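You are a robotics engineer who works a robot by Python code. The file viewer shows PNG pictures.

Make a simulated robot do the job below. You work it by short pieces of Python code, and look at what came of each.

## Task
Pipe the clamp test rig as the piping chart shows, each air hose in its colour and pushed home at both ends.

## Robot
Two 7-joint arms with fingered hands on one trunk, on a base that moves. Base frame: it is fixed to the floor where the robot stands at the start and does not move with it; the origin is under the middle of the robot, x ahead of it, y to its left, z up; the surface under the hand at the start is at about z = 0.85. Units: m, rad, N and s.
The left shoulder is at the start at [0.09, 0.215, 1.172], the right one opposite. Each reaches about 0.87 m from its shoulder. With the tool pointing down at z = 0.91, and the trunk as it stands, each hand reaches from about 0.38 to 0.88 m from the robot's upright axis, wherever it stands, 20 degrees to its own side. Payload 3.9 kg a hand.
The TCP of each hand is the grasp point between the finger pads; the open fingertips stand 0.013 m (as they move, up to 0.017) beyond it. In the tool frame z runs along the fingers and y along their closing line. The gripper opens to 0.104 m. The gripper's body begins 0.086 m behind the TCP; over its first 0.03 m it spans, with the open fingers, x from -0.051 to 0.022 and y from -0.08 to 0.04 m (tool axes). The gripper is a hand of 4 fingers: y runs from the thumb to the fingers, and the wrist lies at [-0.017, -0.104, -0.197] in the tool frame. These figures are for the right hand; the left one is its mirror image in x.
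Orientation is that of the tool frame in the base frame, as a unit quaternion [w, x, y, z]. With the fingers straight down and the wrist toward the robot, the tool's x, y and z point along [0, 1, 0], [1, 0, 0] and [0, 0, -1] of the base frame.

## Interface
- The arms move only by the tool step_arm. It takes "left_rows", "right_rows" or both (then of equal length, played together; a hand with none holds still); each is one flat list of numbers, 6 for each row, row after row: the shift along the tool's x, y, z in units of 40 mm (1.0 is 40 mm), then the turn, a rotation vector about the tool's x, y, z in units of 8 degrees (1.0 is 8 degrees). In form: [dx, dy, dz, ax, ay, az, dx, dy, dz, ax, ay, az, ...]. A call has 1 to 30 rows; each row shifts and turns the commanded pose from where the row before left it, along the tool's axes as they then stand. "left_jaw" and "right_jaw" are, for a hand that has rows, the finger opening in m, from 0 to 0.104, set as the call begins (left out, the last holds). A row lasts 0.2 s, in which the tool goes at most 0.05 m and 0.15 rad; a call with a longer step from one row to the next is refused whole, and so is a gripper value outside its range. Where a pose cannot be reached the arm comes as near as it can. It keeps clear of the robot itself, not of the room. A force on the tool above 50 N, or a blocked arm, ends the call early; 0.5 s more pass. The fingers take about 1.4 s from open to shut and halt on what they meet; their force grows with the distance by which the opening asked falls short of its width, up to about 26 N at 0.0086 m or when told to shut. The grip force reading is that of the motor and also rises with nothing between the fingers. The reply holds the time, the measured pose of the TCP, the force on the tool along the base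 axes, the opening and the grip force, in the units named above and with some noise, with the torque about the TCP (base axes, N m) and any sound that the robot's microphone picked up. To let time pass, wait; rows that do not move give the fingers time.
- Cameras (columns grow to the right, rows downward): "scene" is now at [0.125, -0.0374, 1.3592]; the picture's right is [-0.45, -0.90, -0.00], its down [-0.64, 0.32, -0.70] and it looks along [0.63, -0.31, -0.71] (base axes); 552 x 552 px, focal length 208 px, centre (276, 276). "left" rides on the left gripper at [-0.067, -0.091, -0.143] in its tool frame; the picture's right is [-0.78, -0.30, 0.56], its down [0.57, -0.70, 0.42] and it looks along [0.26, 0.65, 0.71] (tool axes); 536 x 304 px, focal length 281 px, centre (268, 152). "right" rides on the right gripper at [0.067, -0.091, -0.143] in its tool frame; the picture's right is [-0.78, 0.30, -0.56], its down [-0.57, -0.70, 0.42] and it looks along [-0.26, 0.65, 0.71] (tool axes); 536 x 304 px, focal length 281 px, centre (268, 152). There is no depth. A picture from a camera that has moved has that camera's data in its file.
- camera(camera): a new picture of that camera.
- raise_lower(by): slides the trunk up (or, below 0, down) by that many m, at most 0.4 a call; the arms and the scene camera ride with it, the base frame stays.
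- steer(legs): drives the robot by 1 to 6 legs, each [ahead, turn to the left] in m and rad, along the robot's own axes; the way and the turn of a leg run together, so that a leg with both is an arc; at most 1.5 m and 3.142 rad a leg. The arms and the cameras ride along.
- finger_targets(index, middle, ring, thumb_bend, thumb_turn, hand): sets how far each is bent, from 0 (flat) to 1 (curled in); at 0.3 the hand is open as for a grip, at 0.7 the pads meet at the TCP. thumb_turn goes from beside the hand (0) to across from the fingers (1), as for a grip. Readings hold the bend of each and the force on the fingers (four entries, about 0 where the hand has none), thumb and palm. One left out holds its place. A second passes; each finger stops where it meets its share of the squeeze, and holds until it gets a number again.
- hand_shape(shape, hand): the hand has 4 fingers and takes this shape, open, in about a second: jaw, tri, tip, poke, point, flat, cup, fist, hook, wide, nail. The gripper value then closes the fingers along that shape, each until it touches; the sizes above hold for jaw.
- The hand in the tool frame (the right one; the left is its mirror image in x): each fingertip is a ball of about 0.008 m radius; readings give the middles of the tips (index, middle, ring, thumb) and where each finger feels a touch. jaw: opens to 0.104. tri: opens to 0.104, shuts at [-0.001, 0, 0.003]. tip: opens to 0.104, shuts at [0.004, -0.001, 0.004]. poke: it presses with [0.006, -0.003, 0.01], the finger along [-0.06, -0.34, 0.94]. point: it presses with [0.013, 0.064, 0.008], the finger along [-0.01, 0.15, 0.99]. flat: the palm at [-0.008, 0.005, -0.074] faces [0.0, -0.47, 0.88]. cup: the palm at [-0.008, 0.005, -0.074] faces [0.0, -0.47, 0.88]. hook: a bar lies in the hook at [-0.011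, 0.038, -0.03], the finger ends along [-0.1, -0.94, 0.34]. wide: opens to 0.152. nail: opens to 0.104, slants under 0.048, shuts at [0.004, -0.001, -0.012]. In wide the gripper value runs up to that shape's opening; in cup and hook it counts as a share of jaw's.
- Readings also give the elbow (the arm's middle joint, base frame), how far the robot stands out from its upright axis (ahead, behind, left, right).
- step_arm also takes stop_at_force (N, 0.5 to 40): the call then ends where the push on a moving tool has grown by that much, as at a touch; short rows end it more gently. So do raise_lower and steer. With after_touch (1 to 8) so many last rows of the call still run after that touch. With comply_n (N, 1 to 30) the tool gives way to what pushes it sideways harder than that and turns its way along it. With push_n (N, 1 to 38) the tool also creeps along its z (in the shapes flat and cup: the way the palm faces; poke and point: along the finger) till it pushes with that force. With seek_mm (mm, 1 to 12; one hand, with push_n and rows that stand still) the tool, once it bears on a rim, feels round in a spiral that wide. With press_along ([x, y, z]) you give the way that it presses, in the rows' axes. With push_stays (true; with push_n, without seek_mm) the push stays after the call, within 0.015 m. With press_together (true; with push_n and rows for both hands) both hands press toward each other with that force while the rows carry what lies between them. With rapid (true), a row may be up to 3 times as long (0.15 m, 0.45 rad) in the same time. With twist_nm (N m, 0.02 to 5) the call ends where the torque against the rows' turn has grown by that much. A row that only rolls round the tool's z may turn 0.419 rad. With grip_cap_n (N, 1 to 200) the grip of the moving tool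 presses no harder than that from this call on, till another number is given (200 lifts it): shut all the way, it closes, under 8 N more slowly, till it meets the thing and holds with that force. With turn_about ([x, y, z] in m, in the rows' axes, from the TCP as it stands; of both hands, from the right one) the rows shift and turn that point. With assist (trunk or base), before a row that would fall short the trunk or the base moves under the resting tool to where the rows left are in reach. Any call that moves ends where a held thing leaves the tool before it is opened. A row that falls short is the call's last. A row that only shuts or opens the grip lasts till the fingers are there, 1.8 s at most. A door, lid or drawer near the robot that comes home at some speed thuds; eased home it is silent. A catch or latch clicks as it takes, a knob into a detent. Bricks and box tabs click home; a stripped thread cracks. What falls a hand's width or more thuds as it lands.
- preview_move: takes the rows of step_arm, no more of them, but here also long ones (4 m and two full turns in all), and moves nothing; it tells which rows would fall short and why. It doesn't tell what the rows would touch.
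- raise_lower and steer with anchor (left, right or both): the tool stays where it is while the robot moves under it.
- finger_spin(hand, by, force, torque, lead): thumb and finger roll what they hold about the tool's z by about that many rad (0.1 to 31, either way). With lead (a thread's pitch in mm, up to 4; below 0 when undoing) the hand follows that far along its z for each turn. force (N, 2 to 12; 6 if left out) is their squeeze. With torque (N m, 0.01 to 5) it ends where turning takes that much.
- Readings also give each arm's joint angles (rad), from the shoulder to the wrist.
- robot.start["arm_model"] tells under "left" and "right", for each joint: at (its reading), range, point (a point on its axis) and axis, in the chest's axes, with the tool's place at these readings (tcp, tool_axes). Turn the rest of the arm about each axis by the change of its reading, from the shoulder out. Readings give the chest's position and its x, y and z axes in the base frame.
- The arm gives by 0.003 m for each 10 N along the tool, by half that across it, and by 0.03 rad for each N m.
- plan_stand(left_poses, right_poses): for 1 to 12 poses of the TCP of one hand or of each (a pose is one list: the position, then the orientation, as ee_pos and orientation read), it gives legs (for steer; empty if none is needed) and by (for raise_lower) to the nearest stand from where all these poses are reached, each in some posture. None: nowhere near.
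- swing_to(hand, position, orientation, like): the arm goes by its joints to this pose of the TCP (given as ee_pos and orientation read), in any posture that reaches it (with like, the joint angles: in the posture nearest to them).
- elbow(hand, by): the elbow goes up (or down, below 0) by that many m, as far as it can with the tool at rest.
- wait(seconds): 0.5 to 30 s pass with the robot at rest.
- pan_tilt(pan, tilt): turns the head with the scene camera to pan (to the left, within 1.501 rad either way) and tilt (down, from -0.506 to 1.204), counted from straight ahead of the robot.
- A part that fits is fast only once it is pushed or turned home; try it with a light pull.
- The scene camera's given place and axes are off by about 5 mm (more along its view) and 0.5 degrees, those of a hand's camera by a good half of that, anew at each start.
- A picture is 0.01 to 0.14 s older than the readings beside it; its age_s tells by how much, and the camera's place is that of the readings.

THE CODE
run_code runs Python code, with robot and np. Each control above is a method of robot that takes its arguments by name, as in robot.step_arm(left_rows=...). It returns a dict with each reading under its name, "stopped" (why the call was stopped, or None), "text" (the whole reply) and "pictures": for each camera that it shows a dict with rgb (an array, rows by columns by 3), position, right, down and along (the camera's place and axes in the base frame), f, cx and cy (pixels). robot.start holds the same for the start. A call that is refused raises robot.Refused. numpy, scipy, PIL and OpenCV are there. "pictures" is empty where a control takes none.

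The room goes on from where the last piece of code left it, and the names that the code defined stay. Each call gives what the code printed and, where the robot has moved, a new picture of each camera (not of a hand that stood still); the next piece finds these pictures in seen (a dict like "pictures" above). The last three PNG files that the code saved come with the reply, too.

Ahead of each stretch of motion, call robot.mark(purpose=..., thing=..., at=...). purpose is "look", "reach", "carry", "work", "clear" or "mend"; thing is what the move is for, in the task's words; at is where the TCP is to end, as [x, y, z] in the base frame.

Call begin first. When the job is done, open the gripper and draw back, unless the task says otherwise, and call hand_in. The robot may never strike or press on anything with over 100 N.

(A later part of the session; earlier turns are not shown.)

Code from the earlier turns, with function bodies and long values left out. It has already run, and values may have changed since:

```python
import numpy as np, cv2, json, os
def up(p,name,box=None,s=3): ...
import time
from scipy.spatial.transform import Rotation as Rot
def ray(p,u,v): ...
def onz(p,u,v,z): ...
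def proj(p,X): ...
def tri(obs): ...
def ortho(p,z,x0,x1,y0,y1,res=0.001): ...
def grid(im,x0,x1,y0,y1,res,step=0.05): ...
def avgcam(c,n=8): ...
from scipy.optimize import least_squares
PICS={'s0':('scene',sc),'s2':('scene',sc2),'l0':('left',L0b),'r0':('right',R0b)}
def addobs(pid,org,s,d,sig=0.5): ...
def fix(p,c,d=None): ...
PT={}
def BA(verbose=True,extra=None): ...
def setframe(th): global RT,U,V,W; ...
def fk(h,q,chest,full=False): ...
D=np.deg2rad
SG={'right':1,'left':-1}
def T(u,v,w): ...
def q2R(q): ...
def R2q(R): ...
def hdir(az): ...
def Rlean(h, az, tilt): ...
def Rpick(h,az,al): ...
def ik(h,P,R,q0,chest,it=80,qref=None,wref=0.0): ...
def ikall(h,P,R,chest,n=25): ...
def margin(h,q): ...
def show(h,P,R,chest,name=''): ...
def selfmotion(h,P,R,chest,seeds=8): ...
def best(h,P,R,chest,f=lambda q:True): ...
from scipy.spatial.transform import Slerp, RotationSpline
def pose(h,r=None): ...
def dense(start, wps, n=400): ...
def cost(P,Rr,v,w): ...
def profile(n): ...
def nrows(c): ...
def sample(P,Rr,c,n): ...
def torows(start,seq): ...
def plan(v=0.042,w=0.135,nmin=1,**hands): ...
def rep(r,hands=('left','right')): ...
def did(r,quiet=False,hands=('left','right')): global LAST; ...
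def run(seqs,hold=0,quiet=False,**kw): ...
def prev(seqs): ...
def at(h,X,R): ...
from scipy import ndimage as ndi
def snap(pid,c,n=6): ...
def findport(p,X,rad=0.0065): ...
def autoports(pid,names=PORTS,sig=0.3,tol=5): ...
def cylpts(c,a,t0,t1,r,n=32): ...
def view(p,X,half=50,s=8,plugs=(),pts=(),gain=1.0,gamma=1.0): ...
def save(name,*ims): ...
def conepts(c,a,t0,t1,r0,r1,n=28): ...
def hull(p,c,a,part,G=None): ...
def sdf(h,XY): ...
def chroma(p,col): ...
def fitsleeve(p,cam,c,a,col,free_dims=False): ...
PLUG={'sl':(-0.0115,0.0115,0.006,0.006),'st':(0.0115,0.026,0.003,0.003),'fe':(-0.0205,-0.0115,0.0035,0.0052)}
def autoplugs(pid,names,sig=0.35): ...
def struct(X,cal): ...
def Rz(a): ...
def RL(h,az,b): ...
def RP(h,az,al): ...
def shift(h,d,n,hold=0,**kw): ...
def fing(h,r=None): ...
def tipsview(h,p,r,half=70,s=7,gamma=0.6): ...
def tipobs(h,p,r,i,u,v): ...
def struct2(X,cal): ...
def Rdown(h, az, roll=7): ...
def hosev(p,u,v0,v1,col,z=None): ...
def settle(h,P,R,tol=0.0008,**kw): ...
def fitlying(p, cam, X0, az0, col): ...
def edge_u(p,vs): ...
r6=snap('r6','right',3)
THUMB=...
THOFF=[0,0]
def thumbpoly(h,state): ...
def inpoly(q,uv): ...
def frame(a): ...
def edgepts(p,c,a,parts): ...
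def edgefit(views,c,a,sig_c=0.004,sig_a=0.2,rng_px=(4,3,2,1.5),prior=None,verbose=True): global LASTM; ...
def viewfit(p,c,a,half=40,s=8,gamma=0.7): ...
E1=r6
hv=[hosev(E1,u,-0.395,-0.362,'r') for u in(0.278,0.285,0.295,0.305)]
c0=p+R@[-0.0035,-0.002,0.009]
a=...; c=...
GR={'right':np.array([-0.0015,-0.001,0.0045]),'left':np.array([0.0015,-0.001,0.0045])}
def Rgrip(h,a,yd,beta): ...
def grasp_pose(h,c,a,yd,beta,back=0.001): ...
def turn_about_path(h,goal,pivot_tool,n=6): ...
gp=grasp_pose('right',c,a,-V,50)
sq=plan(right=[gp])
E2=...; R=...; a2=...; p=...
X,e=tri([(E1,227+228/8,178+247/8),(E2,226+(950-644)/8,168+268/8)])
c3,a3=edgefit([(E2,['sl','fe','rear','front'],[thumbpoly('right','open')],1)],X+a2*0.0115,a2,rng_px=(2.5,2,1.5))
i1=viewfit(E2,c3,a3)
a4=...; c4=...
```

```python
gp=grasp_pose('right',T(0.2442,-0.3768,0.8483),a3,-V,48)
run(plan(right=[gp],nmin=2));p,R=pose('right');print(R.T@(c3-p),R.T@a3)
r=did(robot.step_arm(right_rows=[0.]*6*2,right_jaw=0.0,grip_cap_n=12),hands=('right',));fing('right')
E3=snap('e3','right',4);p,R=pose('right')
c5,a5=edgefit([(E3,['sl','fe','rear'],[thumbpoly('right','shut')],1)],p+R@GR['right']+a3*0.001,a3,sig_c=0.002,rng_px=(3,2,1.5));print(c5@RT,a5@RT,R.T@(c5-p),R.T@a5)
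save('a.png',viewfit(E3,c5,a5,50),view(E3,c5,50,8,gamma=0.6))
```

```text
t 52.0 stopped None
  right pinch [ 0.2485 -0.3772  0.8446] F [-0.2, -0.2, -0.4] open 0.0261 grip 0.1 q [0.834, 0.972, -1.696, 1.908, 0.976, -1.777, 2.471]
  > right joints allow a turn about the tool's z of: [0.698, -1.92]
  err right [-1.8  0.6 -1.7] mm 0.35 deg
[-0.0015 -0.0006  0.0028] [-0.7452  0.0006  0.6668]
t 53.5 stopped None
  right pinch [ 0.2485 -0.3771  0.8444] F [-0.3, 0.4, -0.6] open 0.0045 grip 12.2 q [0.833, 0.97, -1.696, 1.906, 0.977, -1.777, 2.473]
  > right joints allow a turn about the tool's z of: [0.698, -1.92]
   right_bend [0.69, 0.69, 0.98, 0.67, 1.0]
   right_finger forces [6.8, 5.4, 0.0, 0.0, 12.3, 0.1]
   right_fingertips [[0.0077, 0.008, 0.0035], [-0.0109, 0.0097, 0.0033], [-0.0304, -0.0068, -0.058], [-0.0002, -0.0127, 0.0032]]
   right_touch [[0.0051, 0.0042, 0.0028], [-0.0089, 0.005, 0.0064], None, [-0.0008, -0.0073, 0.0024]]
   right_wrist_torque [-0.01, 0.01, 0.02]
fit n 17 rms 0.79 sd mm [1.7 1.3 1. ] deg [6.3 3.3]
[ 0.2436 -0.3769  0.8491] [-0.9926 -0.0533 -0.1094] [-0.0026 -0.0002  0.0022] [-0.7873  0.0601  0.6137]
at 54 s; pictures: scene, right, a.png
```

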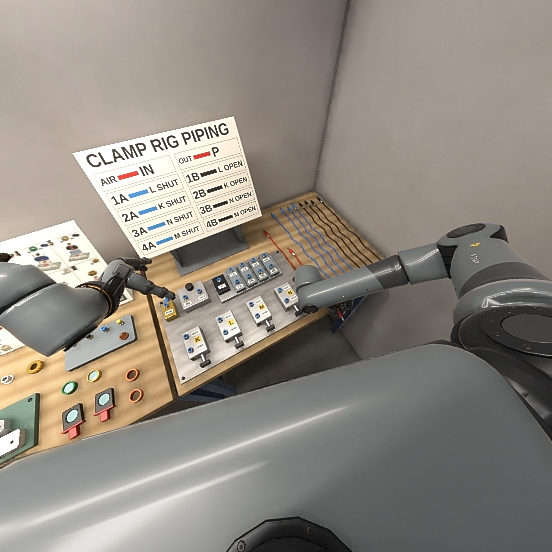

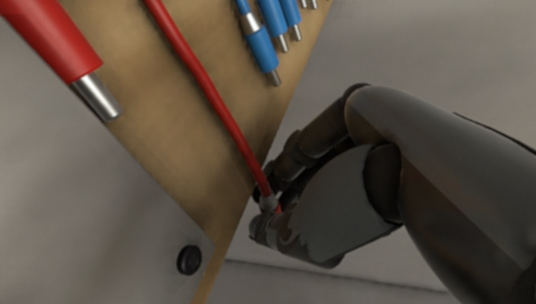

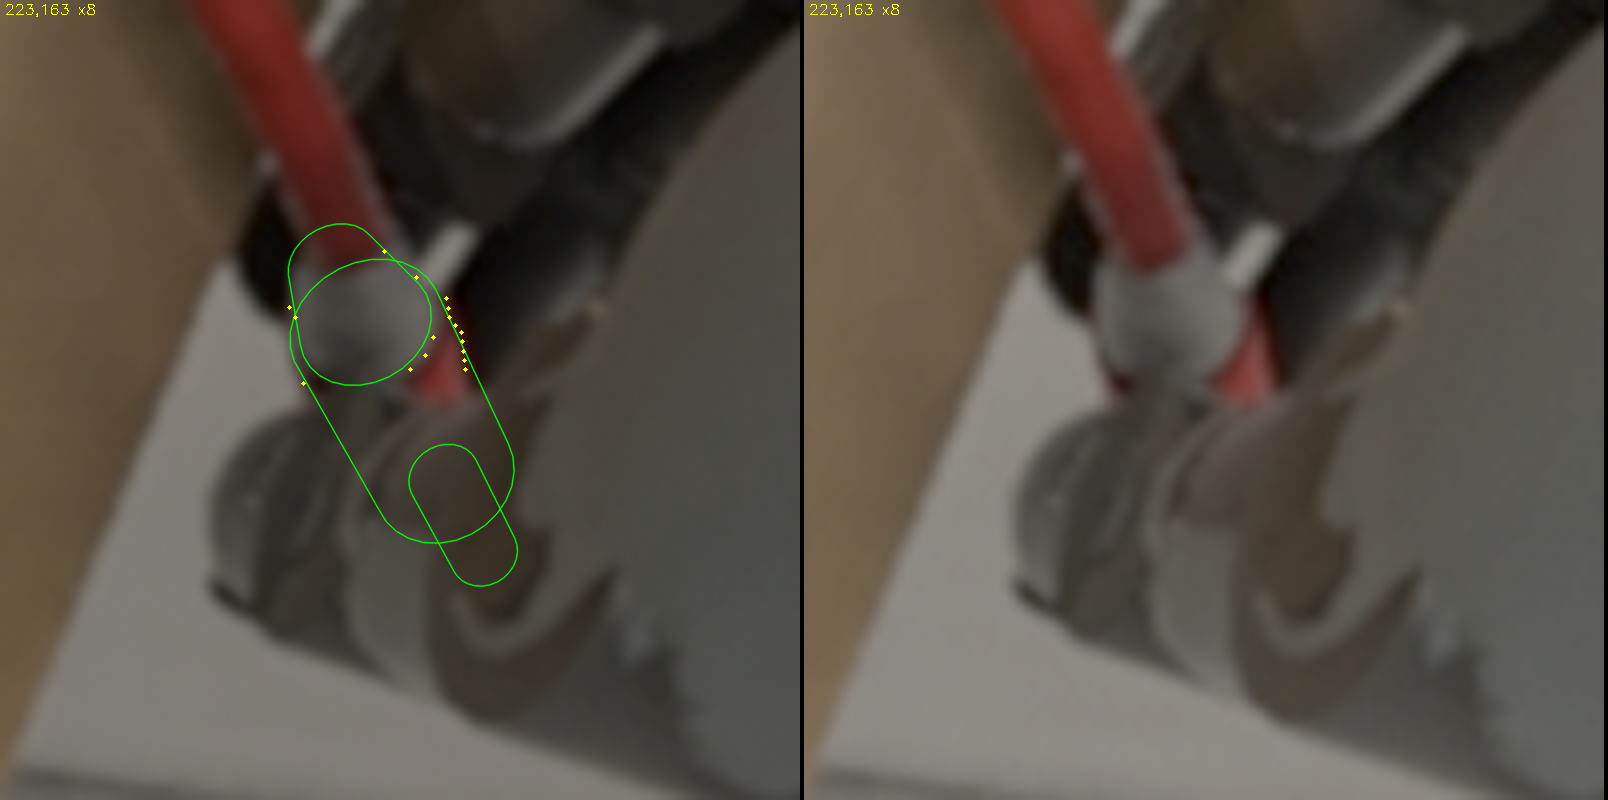

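```python
def Rv(axis,deg): return Rot.from_rotvec(np.array(axis)*D(deg)).as_matrix()
def atg(h,X,R): return (np.array(X,float)-R@GR[h],R)
robot.mark(purpose="carry",thing="red air hose",at=[float(x) for x in T(0.47,-0.40,1.30)])
did(robot.hand_shape(shape='tri',hand='left'),True)
p,R=pose('right')
Rtop=Rv(V,-30)@Rlean('right',90,0)
Rmid=Slerp([0,1],Rot.from_matrix([R,Rtop]))([0.1,0.7]).as_matrix()
sq=plan(right=[(p+0.05*W,Rmid[0]),atg('right',T(0.44,-0.40,1.13),Rmid[1]),atg('right',T(0.47,-0.40,1.30),Rtop)],left=[atg('left',T(0.47,-0.15,1.10),Rlean('left',-90,48))],v=0.032)
if 'every row' in prev(sq)['text']:
    run(sq,left_jaw=0.045);fing('right')
    Ls=snap('h1','left',2);Ss=snap('h1s','scene',2)
    save('a.png',view(Ss,pose('right')[0]-0.12*W+0.05*V,110,5))
```

```text
19 rows: every row is in reach
left fingertips at the last pose, as now bent (base frame): [[0.553, -0.014, 1.111], [0.55, 0.0, 1.093], [0.471, 0.035, 1.116], [0.435, -0.036, 1.103]]
right fingertips at the last pose, as now bent (base frame): [[0.564, -0.252, 1.306], [0.57, -0.269, 1.307], [0.53, -0.3, 1.359], [0.548, -0.264, 1.297]]
t 58.8 stopped None
  right pinch [ 0.4709 -0.3944  1.3028] F [0.2, 0.3, 0.5] open 0.0046 grip 11.9 q [1.326, 2.042, -1.438, 2.423, 0.546, -0.365, 1.337]
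  left pinch [ 0.4709 -0.1528  1.1053] F [0.0, 0.2, -0.6] open 0.0444 grip 0.0 q [0.407, 0.82, -0.62, 2.211, -2.712, 0.998, -1.456]
  > left joints allow a turn about the tool's z of: [2.967, -4.538]
  > right joints allow a turn about the tool's z of: [2.094, -0.175]
  err right [0.5 0.1 1.6] mm 0.37 deg
  err left [-0.2  0.3  0.7] mm 0.19 deg
   right_bend [0.7, 0.7, 1.0, 0.67, 1.0]
   right_finger forces [6.1, 7.0, 0.0, 0.0, 12.2, 0.0]
   right_fingertips [[0.0077, 0.008, 0.0035], [-0.0114, 0.0088, 0.0028], [-0.0301, -0.0046, -0.0642], [-0.0002, -0.0127, 0.0032]]
   right_touch [[0.0048, 0.0041, 0.0019], [-0.0089, 0.0049, 0.0054], None, [-0.0007, -0.0064, 0.0022]]
   right_wrist_torque [-0.04, -0.01, -0.01]
at 59 s; pictures: scene, right, left, a.png
```

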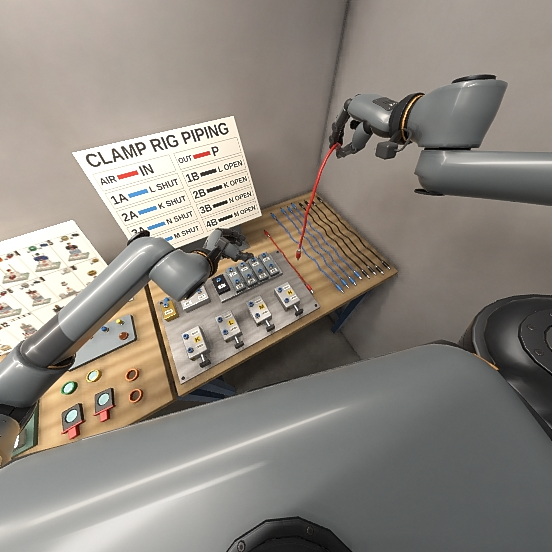

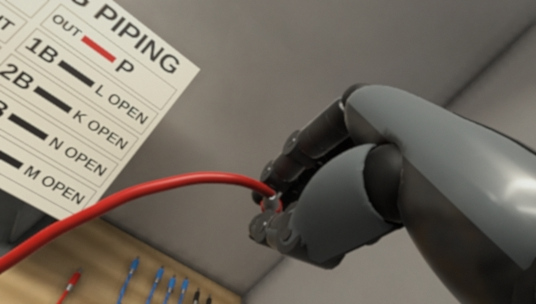

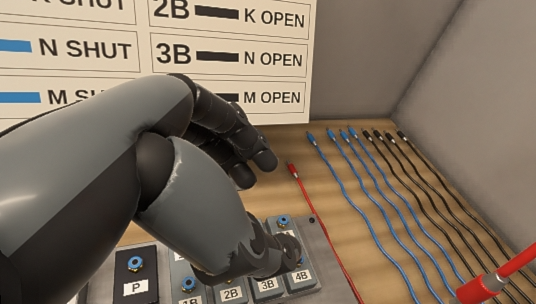

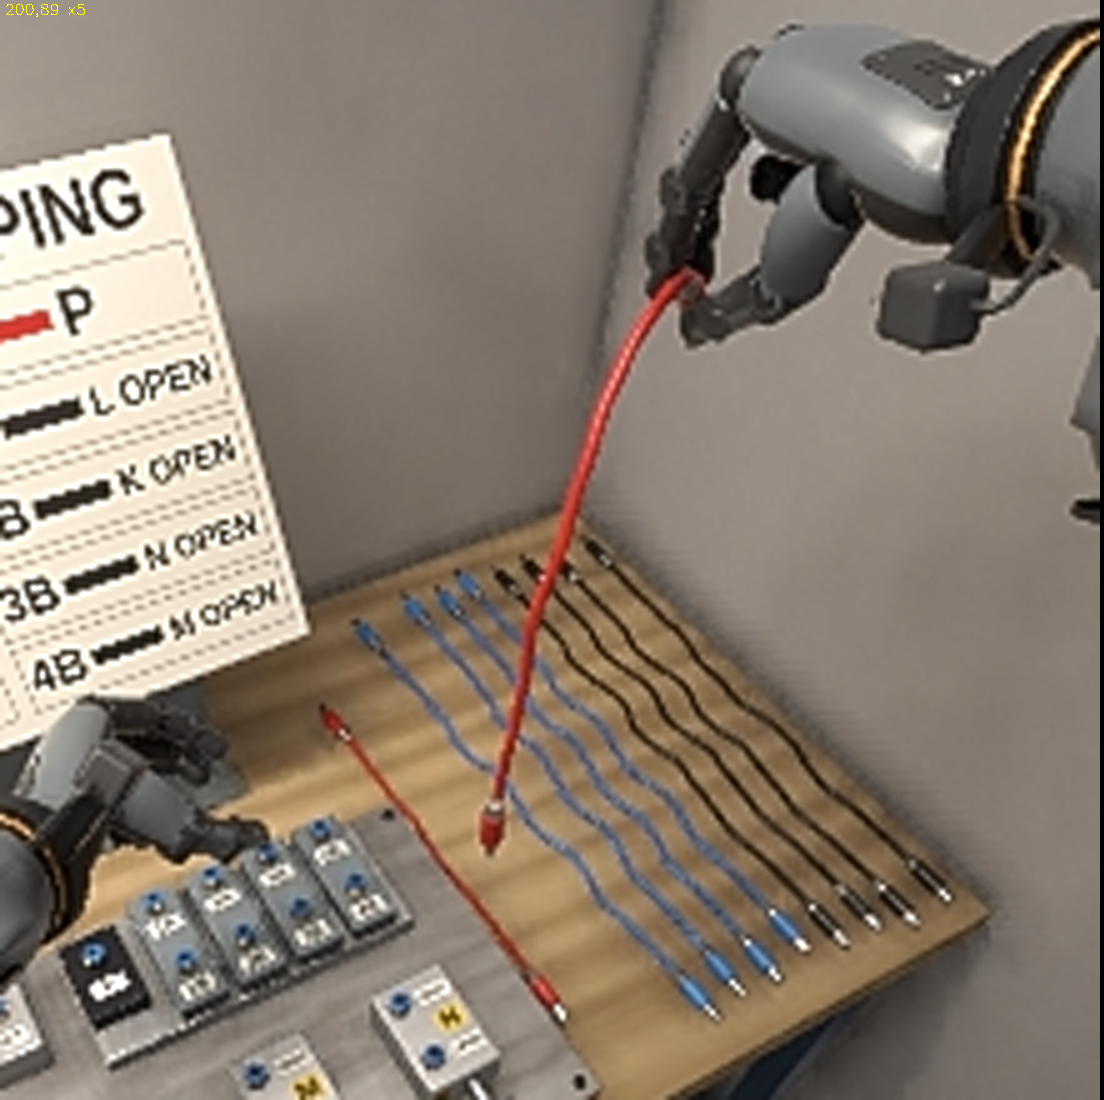

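```python
def blob(p,col,uv,half=25):
    f=chroma(p,col);x0,y0=max(int(uv[0])-half,0),max(int(uv[1])-half,0);g=f[y0:y0+2*half,x0:x0+2*half]
    w=np.maximum(g-0.5*g.max(),0);cy,cx=ndi.center_of_mass(w);return np.array([x0+cx+.5,y0+cy+.5])
for i in range(4):
    q=robot.camera(camera='left')['pictures']['left'];print(blob(q,'r',(475,290),20),q['age_s']);time.sleep(0.3)
Ls=snap('h1','left',2);Ss=snap('h1s','scene',2)
X,e=tri([(Ss,298,254),(Ls,475,291)]);print(X@RT,e)
save('a.png',view(Ls,X,50,7),view(Ss,X,25,14))
```

```text
[486.1008 284.7069] 0.041
[485.898  284.1383] 0.049
[488.8876 283.4191] 0.036
[487.0729 283.4564] 0.044
[ 0.3965 -0.2732  1.0843] [array([ 0., -0.]), array([-0. ,  0.1])]
at 63 s; pictures: a.png
```

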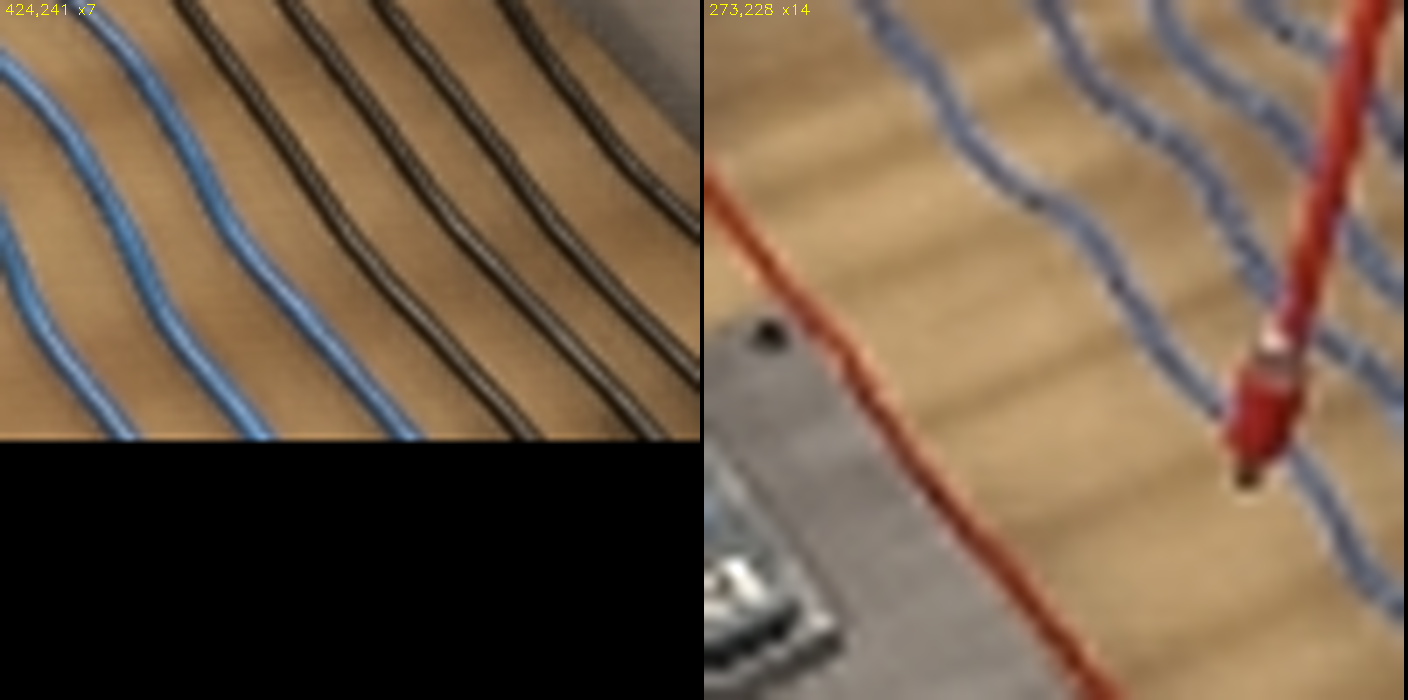

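```python
def lowest(p,col,box,thr=45):
    f=chroma(p,col)[box[1]:box[3],box[0]:box[2]]
    g=ndi.uniform_filter(f,4);iy,ix=np.unravel_index(np.argmax(g),g.shape)
    return blob(p,col,(ix+box[0],iy+box[1]),4)
t0=time.time();tr=[]
for i in range(40):
    q=robot.camera(camera='scene')['pictures']['scene'];tr.append(np.r_[time.time()-t0,lowest(q,'r',(285,243,330,268))])
print(np.array(tr).round(2))
```

```text
[[  9.96 328.9  260.81]
 [ 11.53 327.96 260.05]
 [ 12.99 327.34 259.75]
 [ 14.45 327.18 258.99]
 [ 15.6  326.84 258.52]
 [ 17.   326.65 258.06]
 [ 18.26 326.6  257.66]
 [ 19.84 326.76 257.22]
 [ 21.06 326.78 257.26]
 [ 22.32 327.33 257.3 ]
 [ 23.43 327.66 257.49]
 [ 24.54 328.14 257.73]
 [ 25.82 328.9  258.08]
 [ 27.01 329.73 258.28]
 [ 28.   329.74 258.29]
 [ 29.08 330.66 258.28]
 [ 30.97 293.44 267.61]
 [ 32.26 293.38 267.55]
 [ 33.34 293.49 267.66]
 [ 34.95 293.56 267.75]
 [ 36.2  293.59 267.77]
 [ 37.42 293.42 267.59]
 [ 38.62 293.5  267.67]
 [ 39.9  293.46 267.64]
 [ 41.73 293.47 267.64]
 [ 43.19 293.56 267.73]
 [ 44.66 293.43 267.6 ]
 [ 45.94 293.36 267.51]
 [ 47.16 293.48 267.65]
 [ 48.37 293.44 267.6 ]
 [ 49.65 293.52 267.69]
 [ 50.85 293.43 267.61]
 [ 52.29 293.43 267.61]
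 [ 53.58 293.46 267.59]
 [ 54.77 293.49 267.66]
 [ 56.2  329.1  257.33]
 [ 57.67 327.82 256.76]
 [ 58.94 326.77 256.37]
 [ 60.14 326.01 256.46]
 [ 61.96 325.49 256.18]]
at 67 s; pictures: none, as the robot has not moved
```

```python
r=did(robot.wait(seconds=1.0),hands=('right',));fing('right')
Ss=snap('h1s','scene',1);Rs=snap('h1r','right',1)
save('a.png',view(Ss,pose('right')[0]-0.12*W+0.05*V,110,5))
```

```text
t 71.0 stopped None
  right pinch [ 0.4709 -0.394   1.3025] F [-0.2, -0.4, -0.2] open 0.0017 grip 12.0 q [1.326, 2.042, -1.438, 2.423, 0.541, -0.367, 1.342]
   right_bend [0.71, 0.68, 1.0, 0.68, 1.0]
   right_finger forces [4.5, 10.8, 0.0, 0.1, 11.8, 0.0]
   right_fingertips [[0.0067, 0.0023, 0.0042], [-0.0117, 0.01, 0.0039], [-0.0304, -0.0044, -0.0633], [0.0012, -0.0111, 0.0028]]
   right_touch [[0.0021, 0.0014, 0.0013], [-0.0079, 0.0061, 0.0047], None, [-0.0024, -0.0052, 0.0024]]
   right_wrist_torque [0.0, -0.04, -0.03]
at 71 s; pictures: scene, a.png
```

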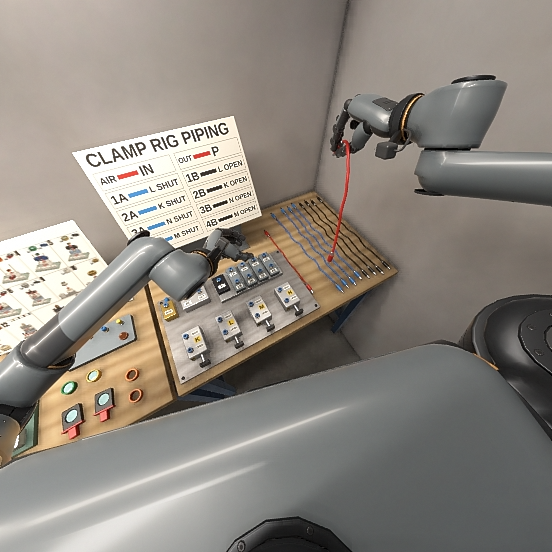

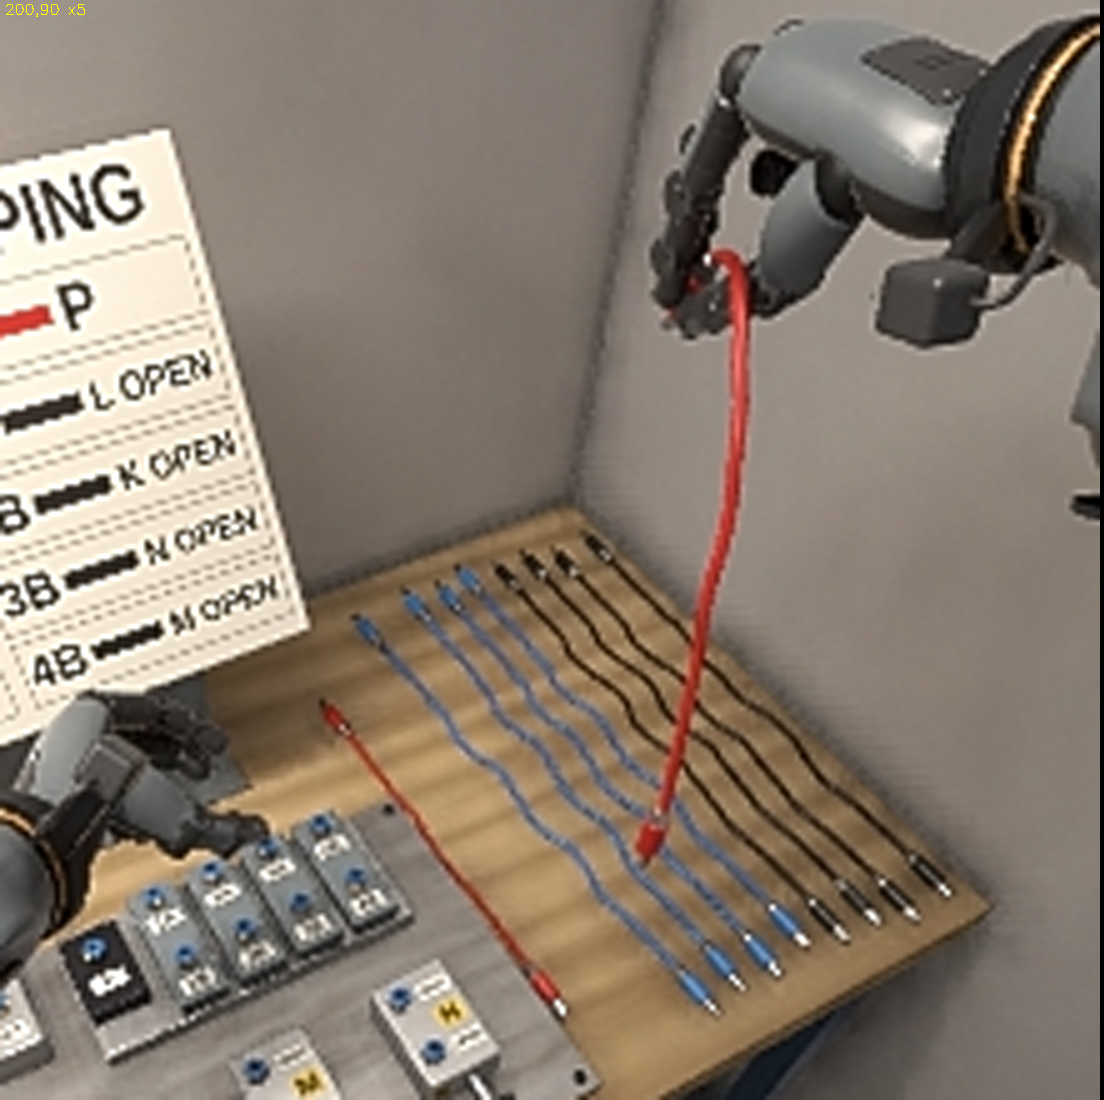

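```python
Rs=snap('h1r','right',1);p,R=pose('right')
save('a.png',view(Rs,p,100,5,gamma=0.6),view(Ss,p,25,20,gamma=0.6))
r=did(robot.wait(seconds=0.5),hands=('right',));fing('right')
```

```text
t 75.1 stopped None
  right pinch [ 0.4709 -0.394   1.3025] F [-0.1, 0.6, 0.0] open 0.0017 grip 12.7 q [1.326, 2.042, -1.438, 2.423, 0.541, -0.367, 1.342]
   right_bend [0.71, 0.68, 1.0, 0.68, 1.0]
   right_finger forces [4.6, 10.8, 0.0, 0.1, 11.7, 0.0]
   right_fingertips [[0.0067, 0.0023, 0.0042], [-0.0117, 0.01, 0.0039], [-0.0304, -0.0044, -0.0633], [0.0012, -0.0111, 0.0028]]
   right_touch [[0.002, 0.0006, 0.0008], [-0.0078, 0.0054, 0.0052], None, [-0.0023, -0.0061, 0.0018]]
   right_wrist_torque [0.01, -0.03, -0.05]
at 75 s; pictures: scene
```

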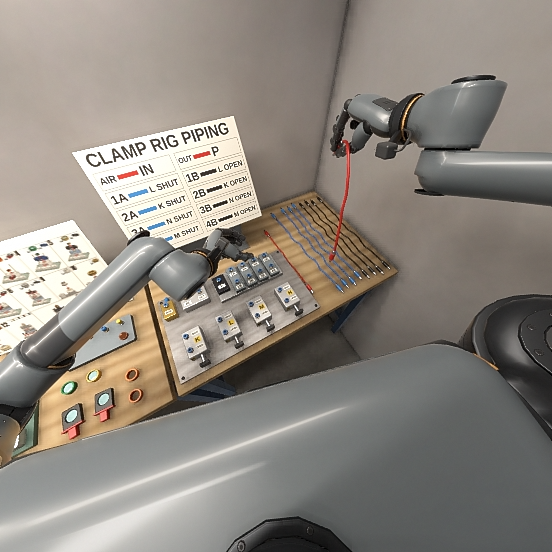

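View /workdir/runs/start0/a.png

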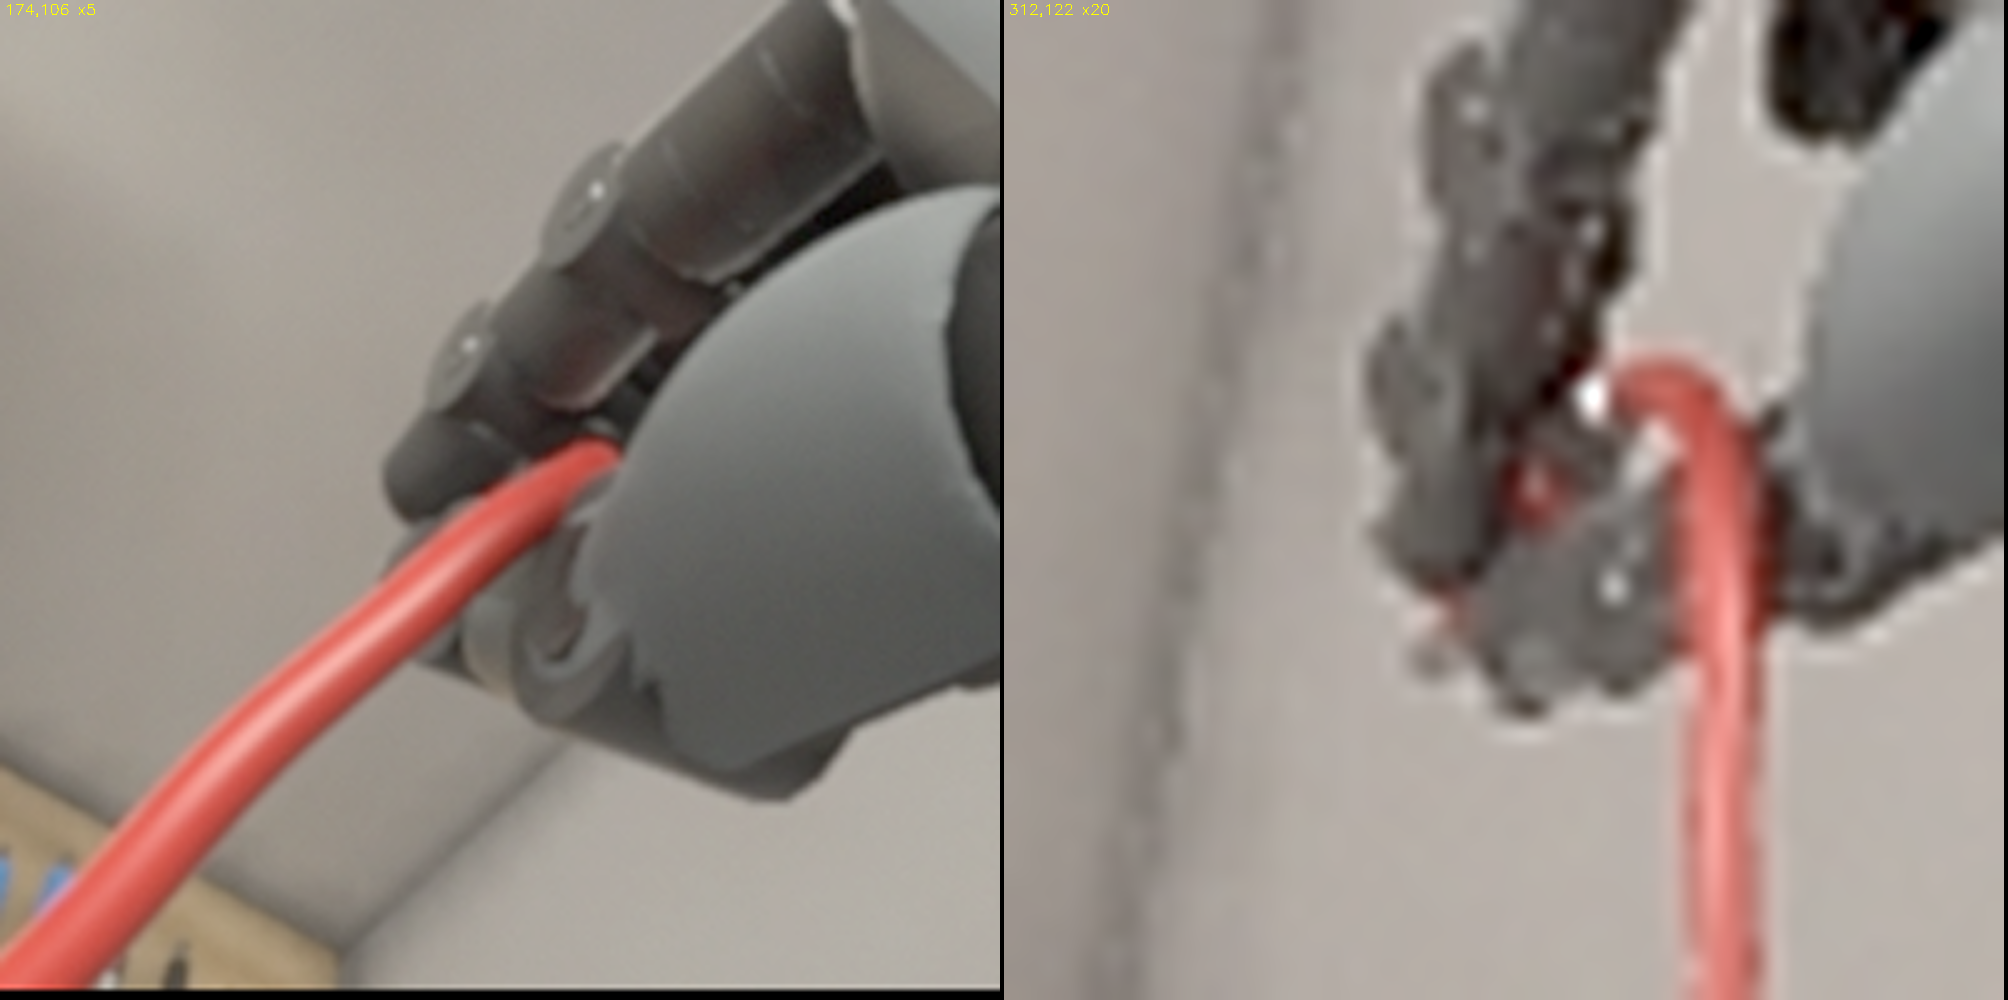

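```python
Ss=snap('h1s','scene',1)
for z in(1.06,1.08,1.10): print(onz(Ss,330.5,257.7,z)@RT)
Xh=onz(Ss,330.5,257.7,1.085)
Rl=Rlean('left',-105,35)
robot.mark(purpose="reach",thing="red air hose",at=[float(x) for x in Xh])
sq=plan(left=[atg('left',Xh-0.06*hdir(-105),Rl)])
if 'every row' in prev(sq)['text']:
    run(sq,left_jaw=0.04)
    Ls=snap('h1','left',1);Ss=snap('h1s','scene',1)
    save('a.png',view(Ls,Xh,70,6),view(Ss,Xh,40,10))
```

```text
[ 0.3536 -0.3603  1.06  ]
[ 0.3438 -0.3473  1.08  ]
[ 0.3339 -0.3342  1.1   ]
7 rows: every row is in reach
left fingertips at the last pose, as now bent (base frame): [[0.45, -0.192, 1.091], [0.45, -0.175, 1.079], [0.413, -0.126, 1.116], [0.389, -0.183, 1.086]]
t 78.5 stopped None
  left pinch [ 0.3572 -0.2922  1.0894] F [-0.4, 0.2, 0.1] open 0.0403 grip 0.1 q [0.728, 0.374, -0.937, 2.016, -2.819, 1.307, -1.564]
  > left joints allow a turn about the tool's z of: [3.316, -3.665]
  err left [ 0.4 -2.   0.6] mm 0.42 deg
at 78 s; pictures: scene, left, a.png
```

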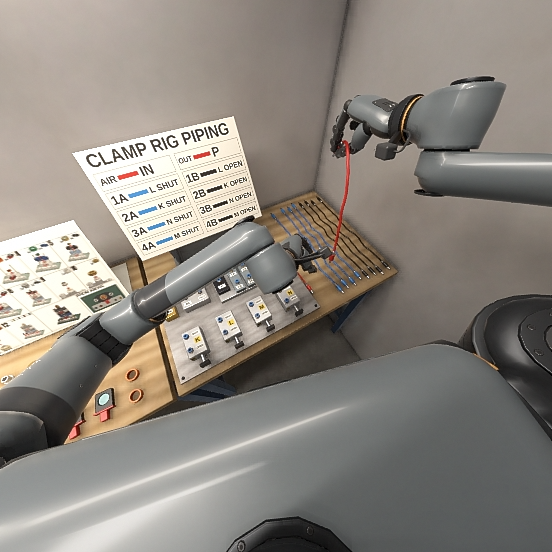

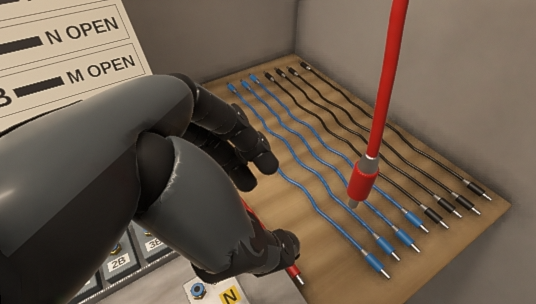

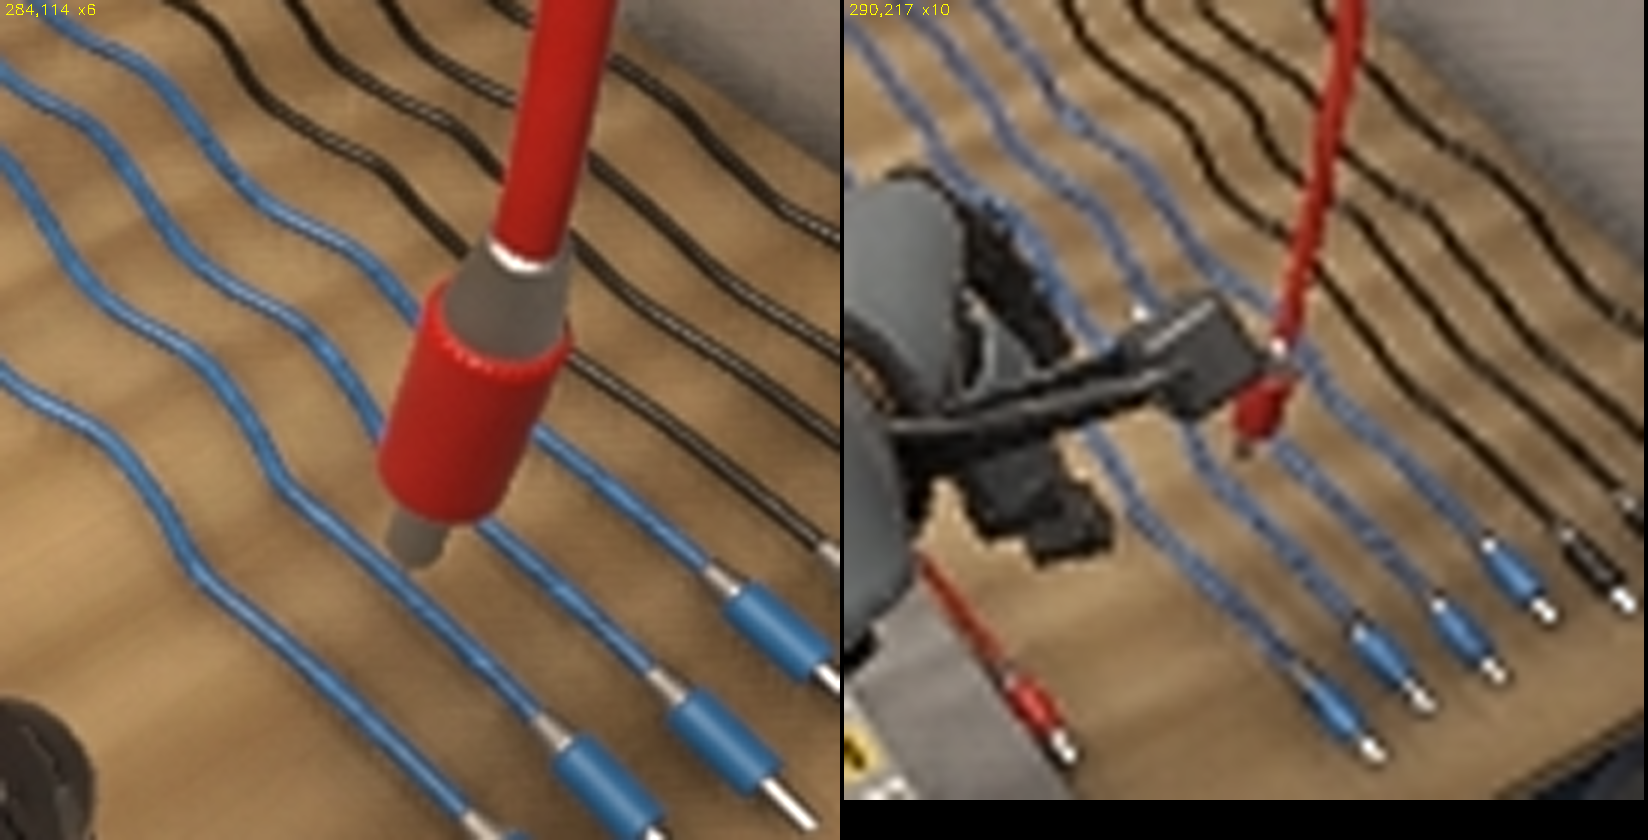

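```python
X,e=tri([(Ls,284+472/6,114+412/6),(Ss,290+(1262-844)/10,217+408/10)]);print(X@RT,e)
c,a=edgefit([(Ls,['sl','fe','rear','front','st','tip'],[],1)],X,-W,sig_c=0.01,sig_a=0.3);print(c@RT,a@RT)
save('a.png',viewfit(Ls,c,a,40,10))
for i in range(6):
    q=robot.camera(camera='left')['pictures']['left'];q=fix(q,'left');uv=lowest(q,'r',(330,165,400,215))
    f=ndi.uniform_filter(chroma(q,'r'),13)[150:220,330:400];print(np.unravel_index(np.argmax(f),f.shape));time.sleep(0.15)
```

```text
[ 0.3327 -0.3381  1.1001] [array([-0.1,  0.6]), array([ 0. , -0.1])]
fit n 71 rms 0.51 sd mm [0.3 0.6 0.9] deg [0.3 0.5]
[ 0.3284 -0.3286  1.1153] [-0.0222  0.0253 -0.9994]
(np.int64(30), np.int64(29))
(np.int64(30), np.int64(30))
(np.int64(30), np.int64(29))
(np.int64(30), np.int64(29))
(np.int64(30), np.int64(29))
(np.int64(30), np.int64(29))
at 79 s; pictures: a.png
```

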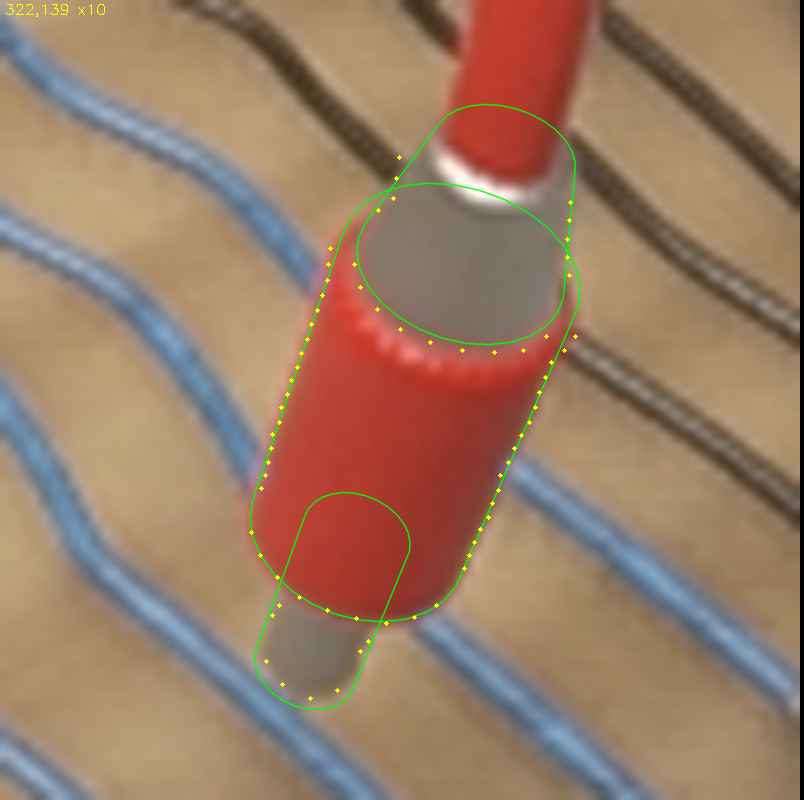

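```python
for pid,names in(('h1',['b1n','b2n','b3n','b4n']),('r6',['b1n','b2n','b3n']),('r2',['r1n','r2n','b1n']),('l0',['r1f','r2f'])):
    cam,pp=PICS[pid];pp=fix(pp,cam)
    for n in names:
        a0=-U if n[2]=='n' else U
        cc,aa=edgefit([(pp,['sl','rear','front'],[],1)],PT[n],a0,sig_c=0.05,rng_px=(3,2,1.5),verbose=False,prior=lambda c,a:[a[2]/0.01])
        o=pp['position'];print(pid,n,'scale',((o[2]-0.856)/(o[2]-cc[2])).round(3),(onz(pp,*proj(pp,cc),0.856)@RT),(PT[n]@RT),aa@RT)
pp=fix(PICS['r6'][1],'right')
cc,aa=edgefit([(pp,['sl','rear','front'],[],1)],PT['b1n'],-U,sig_c=0.05,rng_px=(3,2,1.5),prior=lambda c,a:[a[2]/0.01])
save('a.png',viewfit(pp,cc,aa,40,10))
```

```text
h1 b1n scale 1.019 [ 0.3261 -0.4356  0.856 ] [ 0.3259 -0.4352  0.8563] [-0.9987 -0.0516 -0.0002]
h1 b2n scale 1.026 [ 0.3344 -0.4666  0.856 ] [ 0.334  -0.4661  0.8564] [-0.9997 -0.0231 -0.001 ]
h1 b3n scale 1.021 [ 0.3276 -0.4993  0.856 ] [ 0.3269 -0.4987  0.8564] [-1.     -0.0035 -0.0001]
h1 b4n scale 1.023 [ 0.3399 -0.5349  0.856 ] [ 0.3387 -0.5343  0.8565] [-0.9994 -0.0334 -0.0004]
r6 b1n scale 1.043 [ 0.3262 -0.4374  0.856 ] [ 0.3259 -0.4352  0.8563] [-0.9985 -0.0542  0.    ]
r6 b2n scale 1.044 [ 0.3342 -0.4688  0.856 ] [ 0.334  -0.4661  0.8564] [-1.      0.0053  0.0015]
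r6 b3n scale 1.042 [ 0.3272 -0.5014  0.856 ] [ 0.3269 -0.4987  0.8564] [-0.9994  0.0352  0.0005]
r2 r1n scale 1.015 [ 0.3824 -0.3498  0.856 ] [ 0.3817 -0.3493  0.8565] [-0.9979 -0.0636  0.0073]
r2 r2n scale 1.014 [ 0.3843 -0.384   0.856 ] [ 0.3834 -0.3835  0.8565] [-0.9983 -0.0571  0.0065]
r2 b1n scale 1.038 [ 0.3272 -0.4356  0.856 ] [ 0.3259 -0.4352  0.8563] [-0.9986 -0.0523  0.004 ]
l0 r1f scale 1.039 [ 0.7019 -0.3264  0.856 ] [ 0.7027 -0.3265  0.8564] [0.997  0.0776 0.0005]
l0 r2f scale 1.046 [ 0.704  -0.3639  0.856 ] [ 0.705  -0.3641  0.8564] [ 0.9978  0.0667 -0.0004]
fit n 54 rms 0.47 sd mm [0.1 0.8 0.8] deg [0.8 0.7]
at 79 s; pictures: a.png
```

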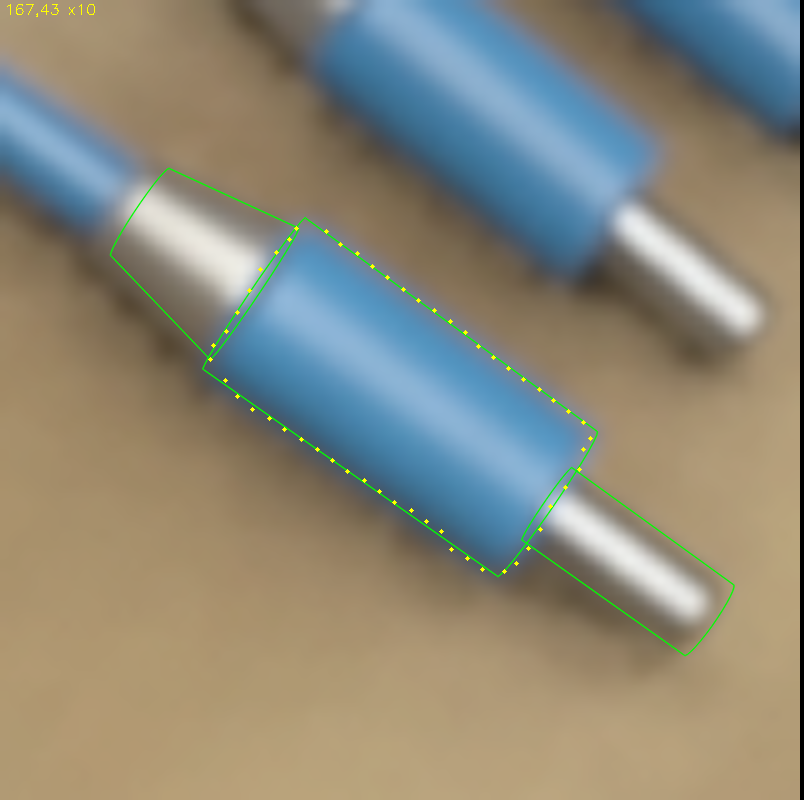

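```python
PLUG={'sl':(-0.012,0.012,0.0062,0.0062),'st':(0.012,0.025,0.003,0.003),'fe':(-0.020,-0.012,0.0034,0.0053)}
def edgepts(p,c,a,parts):
    o=p['position'];w=o-c;w=w-a*(w@a);dist=np.linalg.norm(w);w/=dist;sd=np.cross(a,w);out=[]
    for part in parts:
        if part in('sl','st','fe'):
            t0,t1,r0,r1=PLUG[part]
            if part=='st':t1-=0.001
            for t in np.arange(t0+0.0015,t1-0.001,0.0015):
                r=r0+(r1-r0)*(t-t0)/(t1-t0)
                for sg in(1,-1):
                    k=r/dist;d=sg*sd*np.sqrt(1-k*k)+w*k;out.append((t,r*d,a+d*(r1-r0)/(t1-t0),part))
        else:
            t,r,half,sgn={'rear':(-0.012,0.0054,1,-1),'front':(0.012,0.0059,1,1),'neck':(-0.020,0.003,1,-1),'tip':(0.025,0.0025,1,1)}[part]
            facing=((o-c-a*t)@a)*sgn>0
            if part in('tip','front') and facing: half=-1
            for ph in np.linspace(-1.1,1.1,11 if r>0.005 else 5):
                if part=='front' and facing and abs(ph)<0.7: continue
                d=half*w*np.cos(ph)+sd*np.sin(ph);out.append((t,r*d,np.cross(a,d),part))
    hs=hull(p,c,a,'sl');far='st' if (o-c)@a<0 else 'fe'
    return [q for q in out if not(q[3] in(('st','tip') if far=='st' else('fe','neck')) and sdf(hs,proj(p,c+a*q[0]+q[1])[None])[0]<1.5)]
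def edgefit(views,c,a,sig_c=0.004,sig_a=0.2,rng_px=(4,3,2,1.5),prior=None,verbose=True,sig_off=0.0005,c_prior=None,a_prior=None):
    global LASTM
    c,a=np.array(c,float),np.array(a,float);c0=c.copy() if c_prior is None else c_prior;a0=a.copy() if a_prior is None else a_prior
    ims=[cv2.GaussianBlur(v[0]['rgb'].astype(np.float32)**0.6,(0,0),0.5) for v in views];nv=len(views);off=np.zeros((nv,3))
    for rg in rng_px:
        M=[]
        for vi,((p,parts,polys,wt),im) in enumerate(zip(views,ims)):
            cv_=c+off[vi]*[1,1,0]@np.array([p['right'],p['down'],p['along']])
            for t,rv,tan,part in edgepts(p,cv_,a,parts):
                X=cv_+a*t+rv;uv=proj(p,X);tv=proj(p,X+tan*1e-4)-uv
                if np.linalg.norm(tv)<1e-3 or not(3<uv[0]<im.shape[1]-3 and 3<uv[1]<im.shape[0]-3):continue
                if any(inpoly(q,uv) for q in polys):continue
                n=np.array([tv[1],-tv[0]])/np.linalg.norm(tv);ds=np.arange(-rg-0.5,rg+0.51,0.25);xy=uv+ds[:,None]*n-0.5
                prof=np.stack([ndi.map_coordinates(im[...,k],[xy[:,1],xy[:,0]],order=1) for k in range(3)],1)
                g=np.linalg.norm(prof[4:]-prof[:-4],axis=1);dd=ds[2:-2];i=np.argmax(g*np.exp(-0.5*(dd/(1.2*rg))**2))
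                while 0<i<len(g)-1 and max(g[i-1],g[i+1])>g[i]: i+=1 if g[i+1]>g[i-1] else -1
                if i==0 or i==len(g)-1 or g[i]<0.7:continue
                j=np.arange(max(i-3,0),min(i+4,len(g)));ww=np.maximum(g[j]-0.75*g[i],0);d=(ww*dd[j]).sum()/ww.sum()
                M.append((p,t,rv,n,uv+d*n,wt*min(1,g[i]/2.0),vi,part in('sl','st','fe')))
        e1,e2=frame(a)
        Tt=np.array([m[1] for m in M]);RV=np.array([m[2] for m in M]).reshape(-1,3);Nn=np.array([m[3] for m in M]).reshape(-1,2);UV=np.array([m[4] for m in M]).reshape(-1,2);Wt=np.array([m[5] for m in M]);VI=np.array([m[6] for m in M])
        def unpack(x):
            Rm=Rot.from_rotvec(e1*x[3]+e2*x[4]).as_matrix();return c+x[:3],Rm@a,Rm,x[5:].reshape(nv,3)
        def res(x):
            cc,aa,Rm,of=unpack(x);r=np.zeros(len(M))
            for vi,v in enumerate(views):
                k=VI==vi;p=v[0]
                if k.any():
                    X=cc+of[vi,0]*p['right']+of[vi,1]*p['down']+np.outer(Tt[k],aa)+RV[k]@Rm.T*(1+of[vi,2]/0.006)
                    r[k]=Wt[k]*((proj(p,X)-UV[k])*Nn[k]).sum(1)/0.5
            r=np.sign(r)*np.sqrt(2*np.log1p(r*r/2))
            return np.r_[r,(cc-c0)/sig_c,(aa-a0)/sig_a,(of/[sig_off,sig_off,0.00012]).ravel(),prior(cc,aa) if prior else []]
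        s=least_squares(res,np.r_[np.zeros(5),off.ravel()],x_scale=[1e-3]*3+[0.03]*2+[1e-3]*3*nv);c,a,_,off=unpack(s.x)
    C=np.linalg.inv(s.jac.T@s.jac)
    if verbose: print('fit n',len(M),'rms',np.sqrt(np.mean(s.fun[:len(M)]**2)).round(2),'sd mm',(np.sqrt(np.diag(RT.T@C[:3,:3]@RT))*1e3).round(1),'deg',np.rad2deg(np.sqrt(np.diag(C)[3:5])).round(1),'off',(off*1e3).round(1).tolist())
    LASTM=M
    return c,a
ALL=['sl','fe','rear','front','st','tip']
H1=Ls
c,a=edgefit([(H1,ALL,[],1)],c,a,sig_c=0.01,sig_a=0.3);print(c@RT,a@RT)
yl=Rlean('left',-105,35)[:,1]
gp=grasp_pose('left',c,a,yl,33)
run(plan(left=[(gp[0]-0.018*hdir(-105),gp[1])],v=0.03))
H2=snap('h2','left',1)
c,a=edgefit([(H1,ALL,[],1),(H2,ALL,[thumbpoly('left','open')],1)],c,a,sig_c=0.01,sig_a=0.3,sig_off=0.0007);print(c@RT,a@RT)
save('a.png',viewfit(H1,c,a),viewfit(H2,c,a,60,6))
```

```text
fit n 69 rms 0.57 sd mm [1.  1.8 2.4] deg [0.3 0.9] off [[0.0, 0.0, -0.1]]
[ 0.3291 -0.3299  1.1131] [-0.0105  0.0071 -0.9999]
t 80.0 stopped None
  left pinch [ 0.3334 -0.3147  1.1165] F [0.4, -0.2, -0.1] open 0.0403 grip 0.1 q [0.963, 0.314, -1.025, 1.965, -2.731, 1.426, -1.403]
  > left joints allow a turn about the tool's z of: [3.142, -3.665]
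  err left [-0.3  2.2 -1.1] mm 0.32 deg
fit n 126 rms 0.66 sd mm [0.8 1.  1.6] deg [0.2 0.5] off [[-1.6, 0.4, 0.0], [1.6, -0.5, 0.0]]
[ 0.3293 -0.3329  1.1114] [-0.0105  0.0069 -0.9999]
at 80 s; pictures: scene, left, a.png
```

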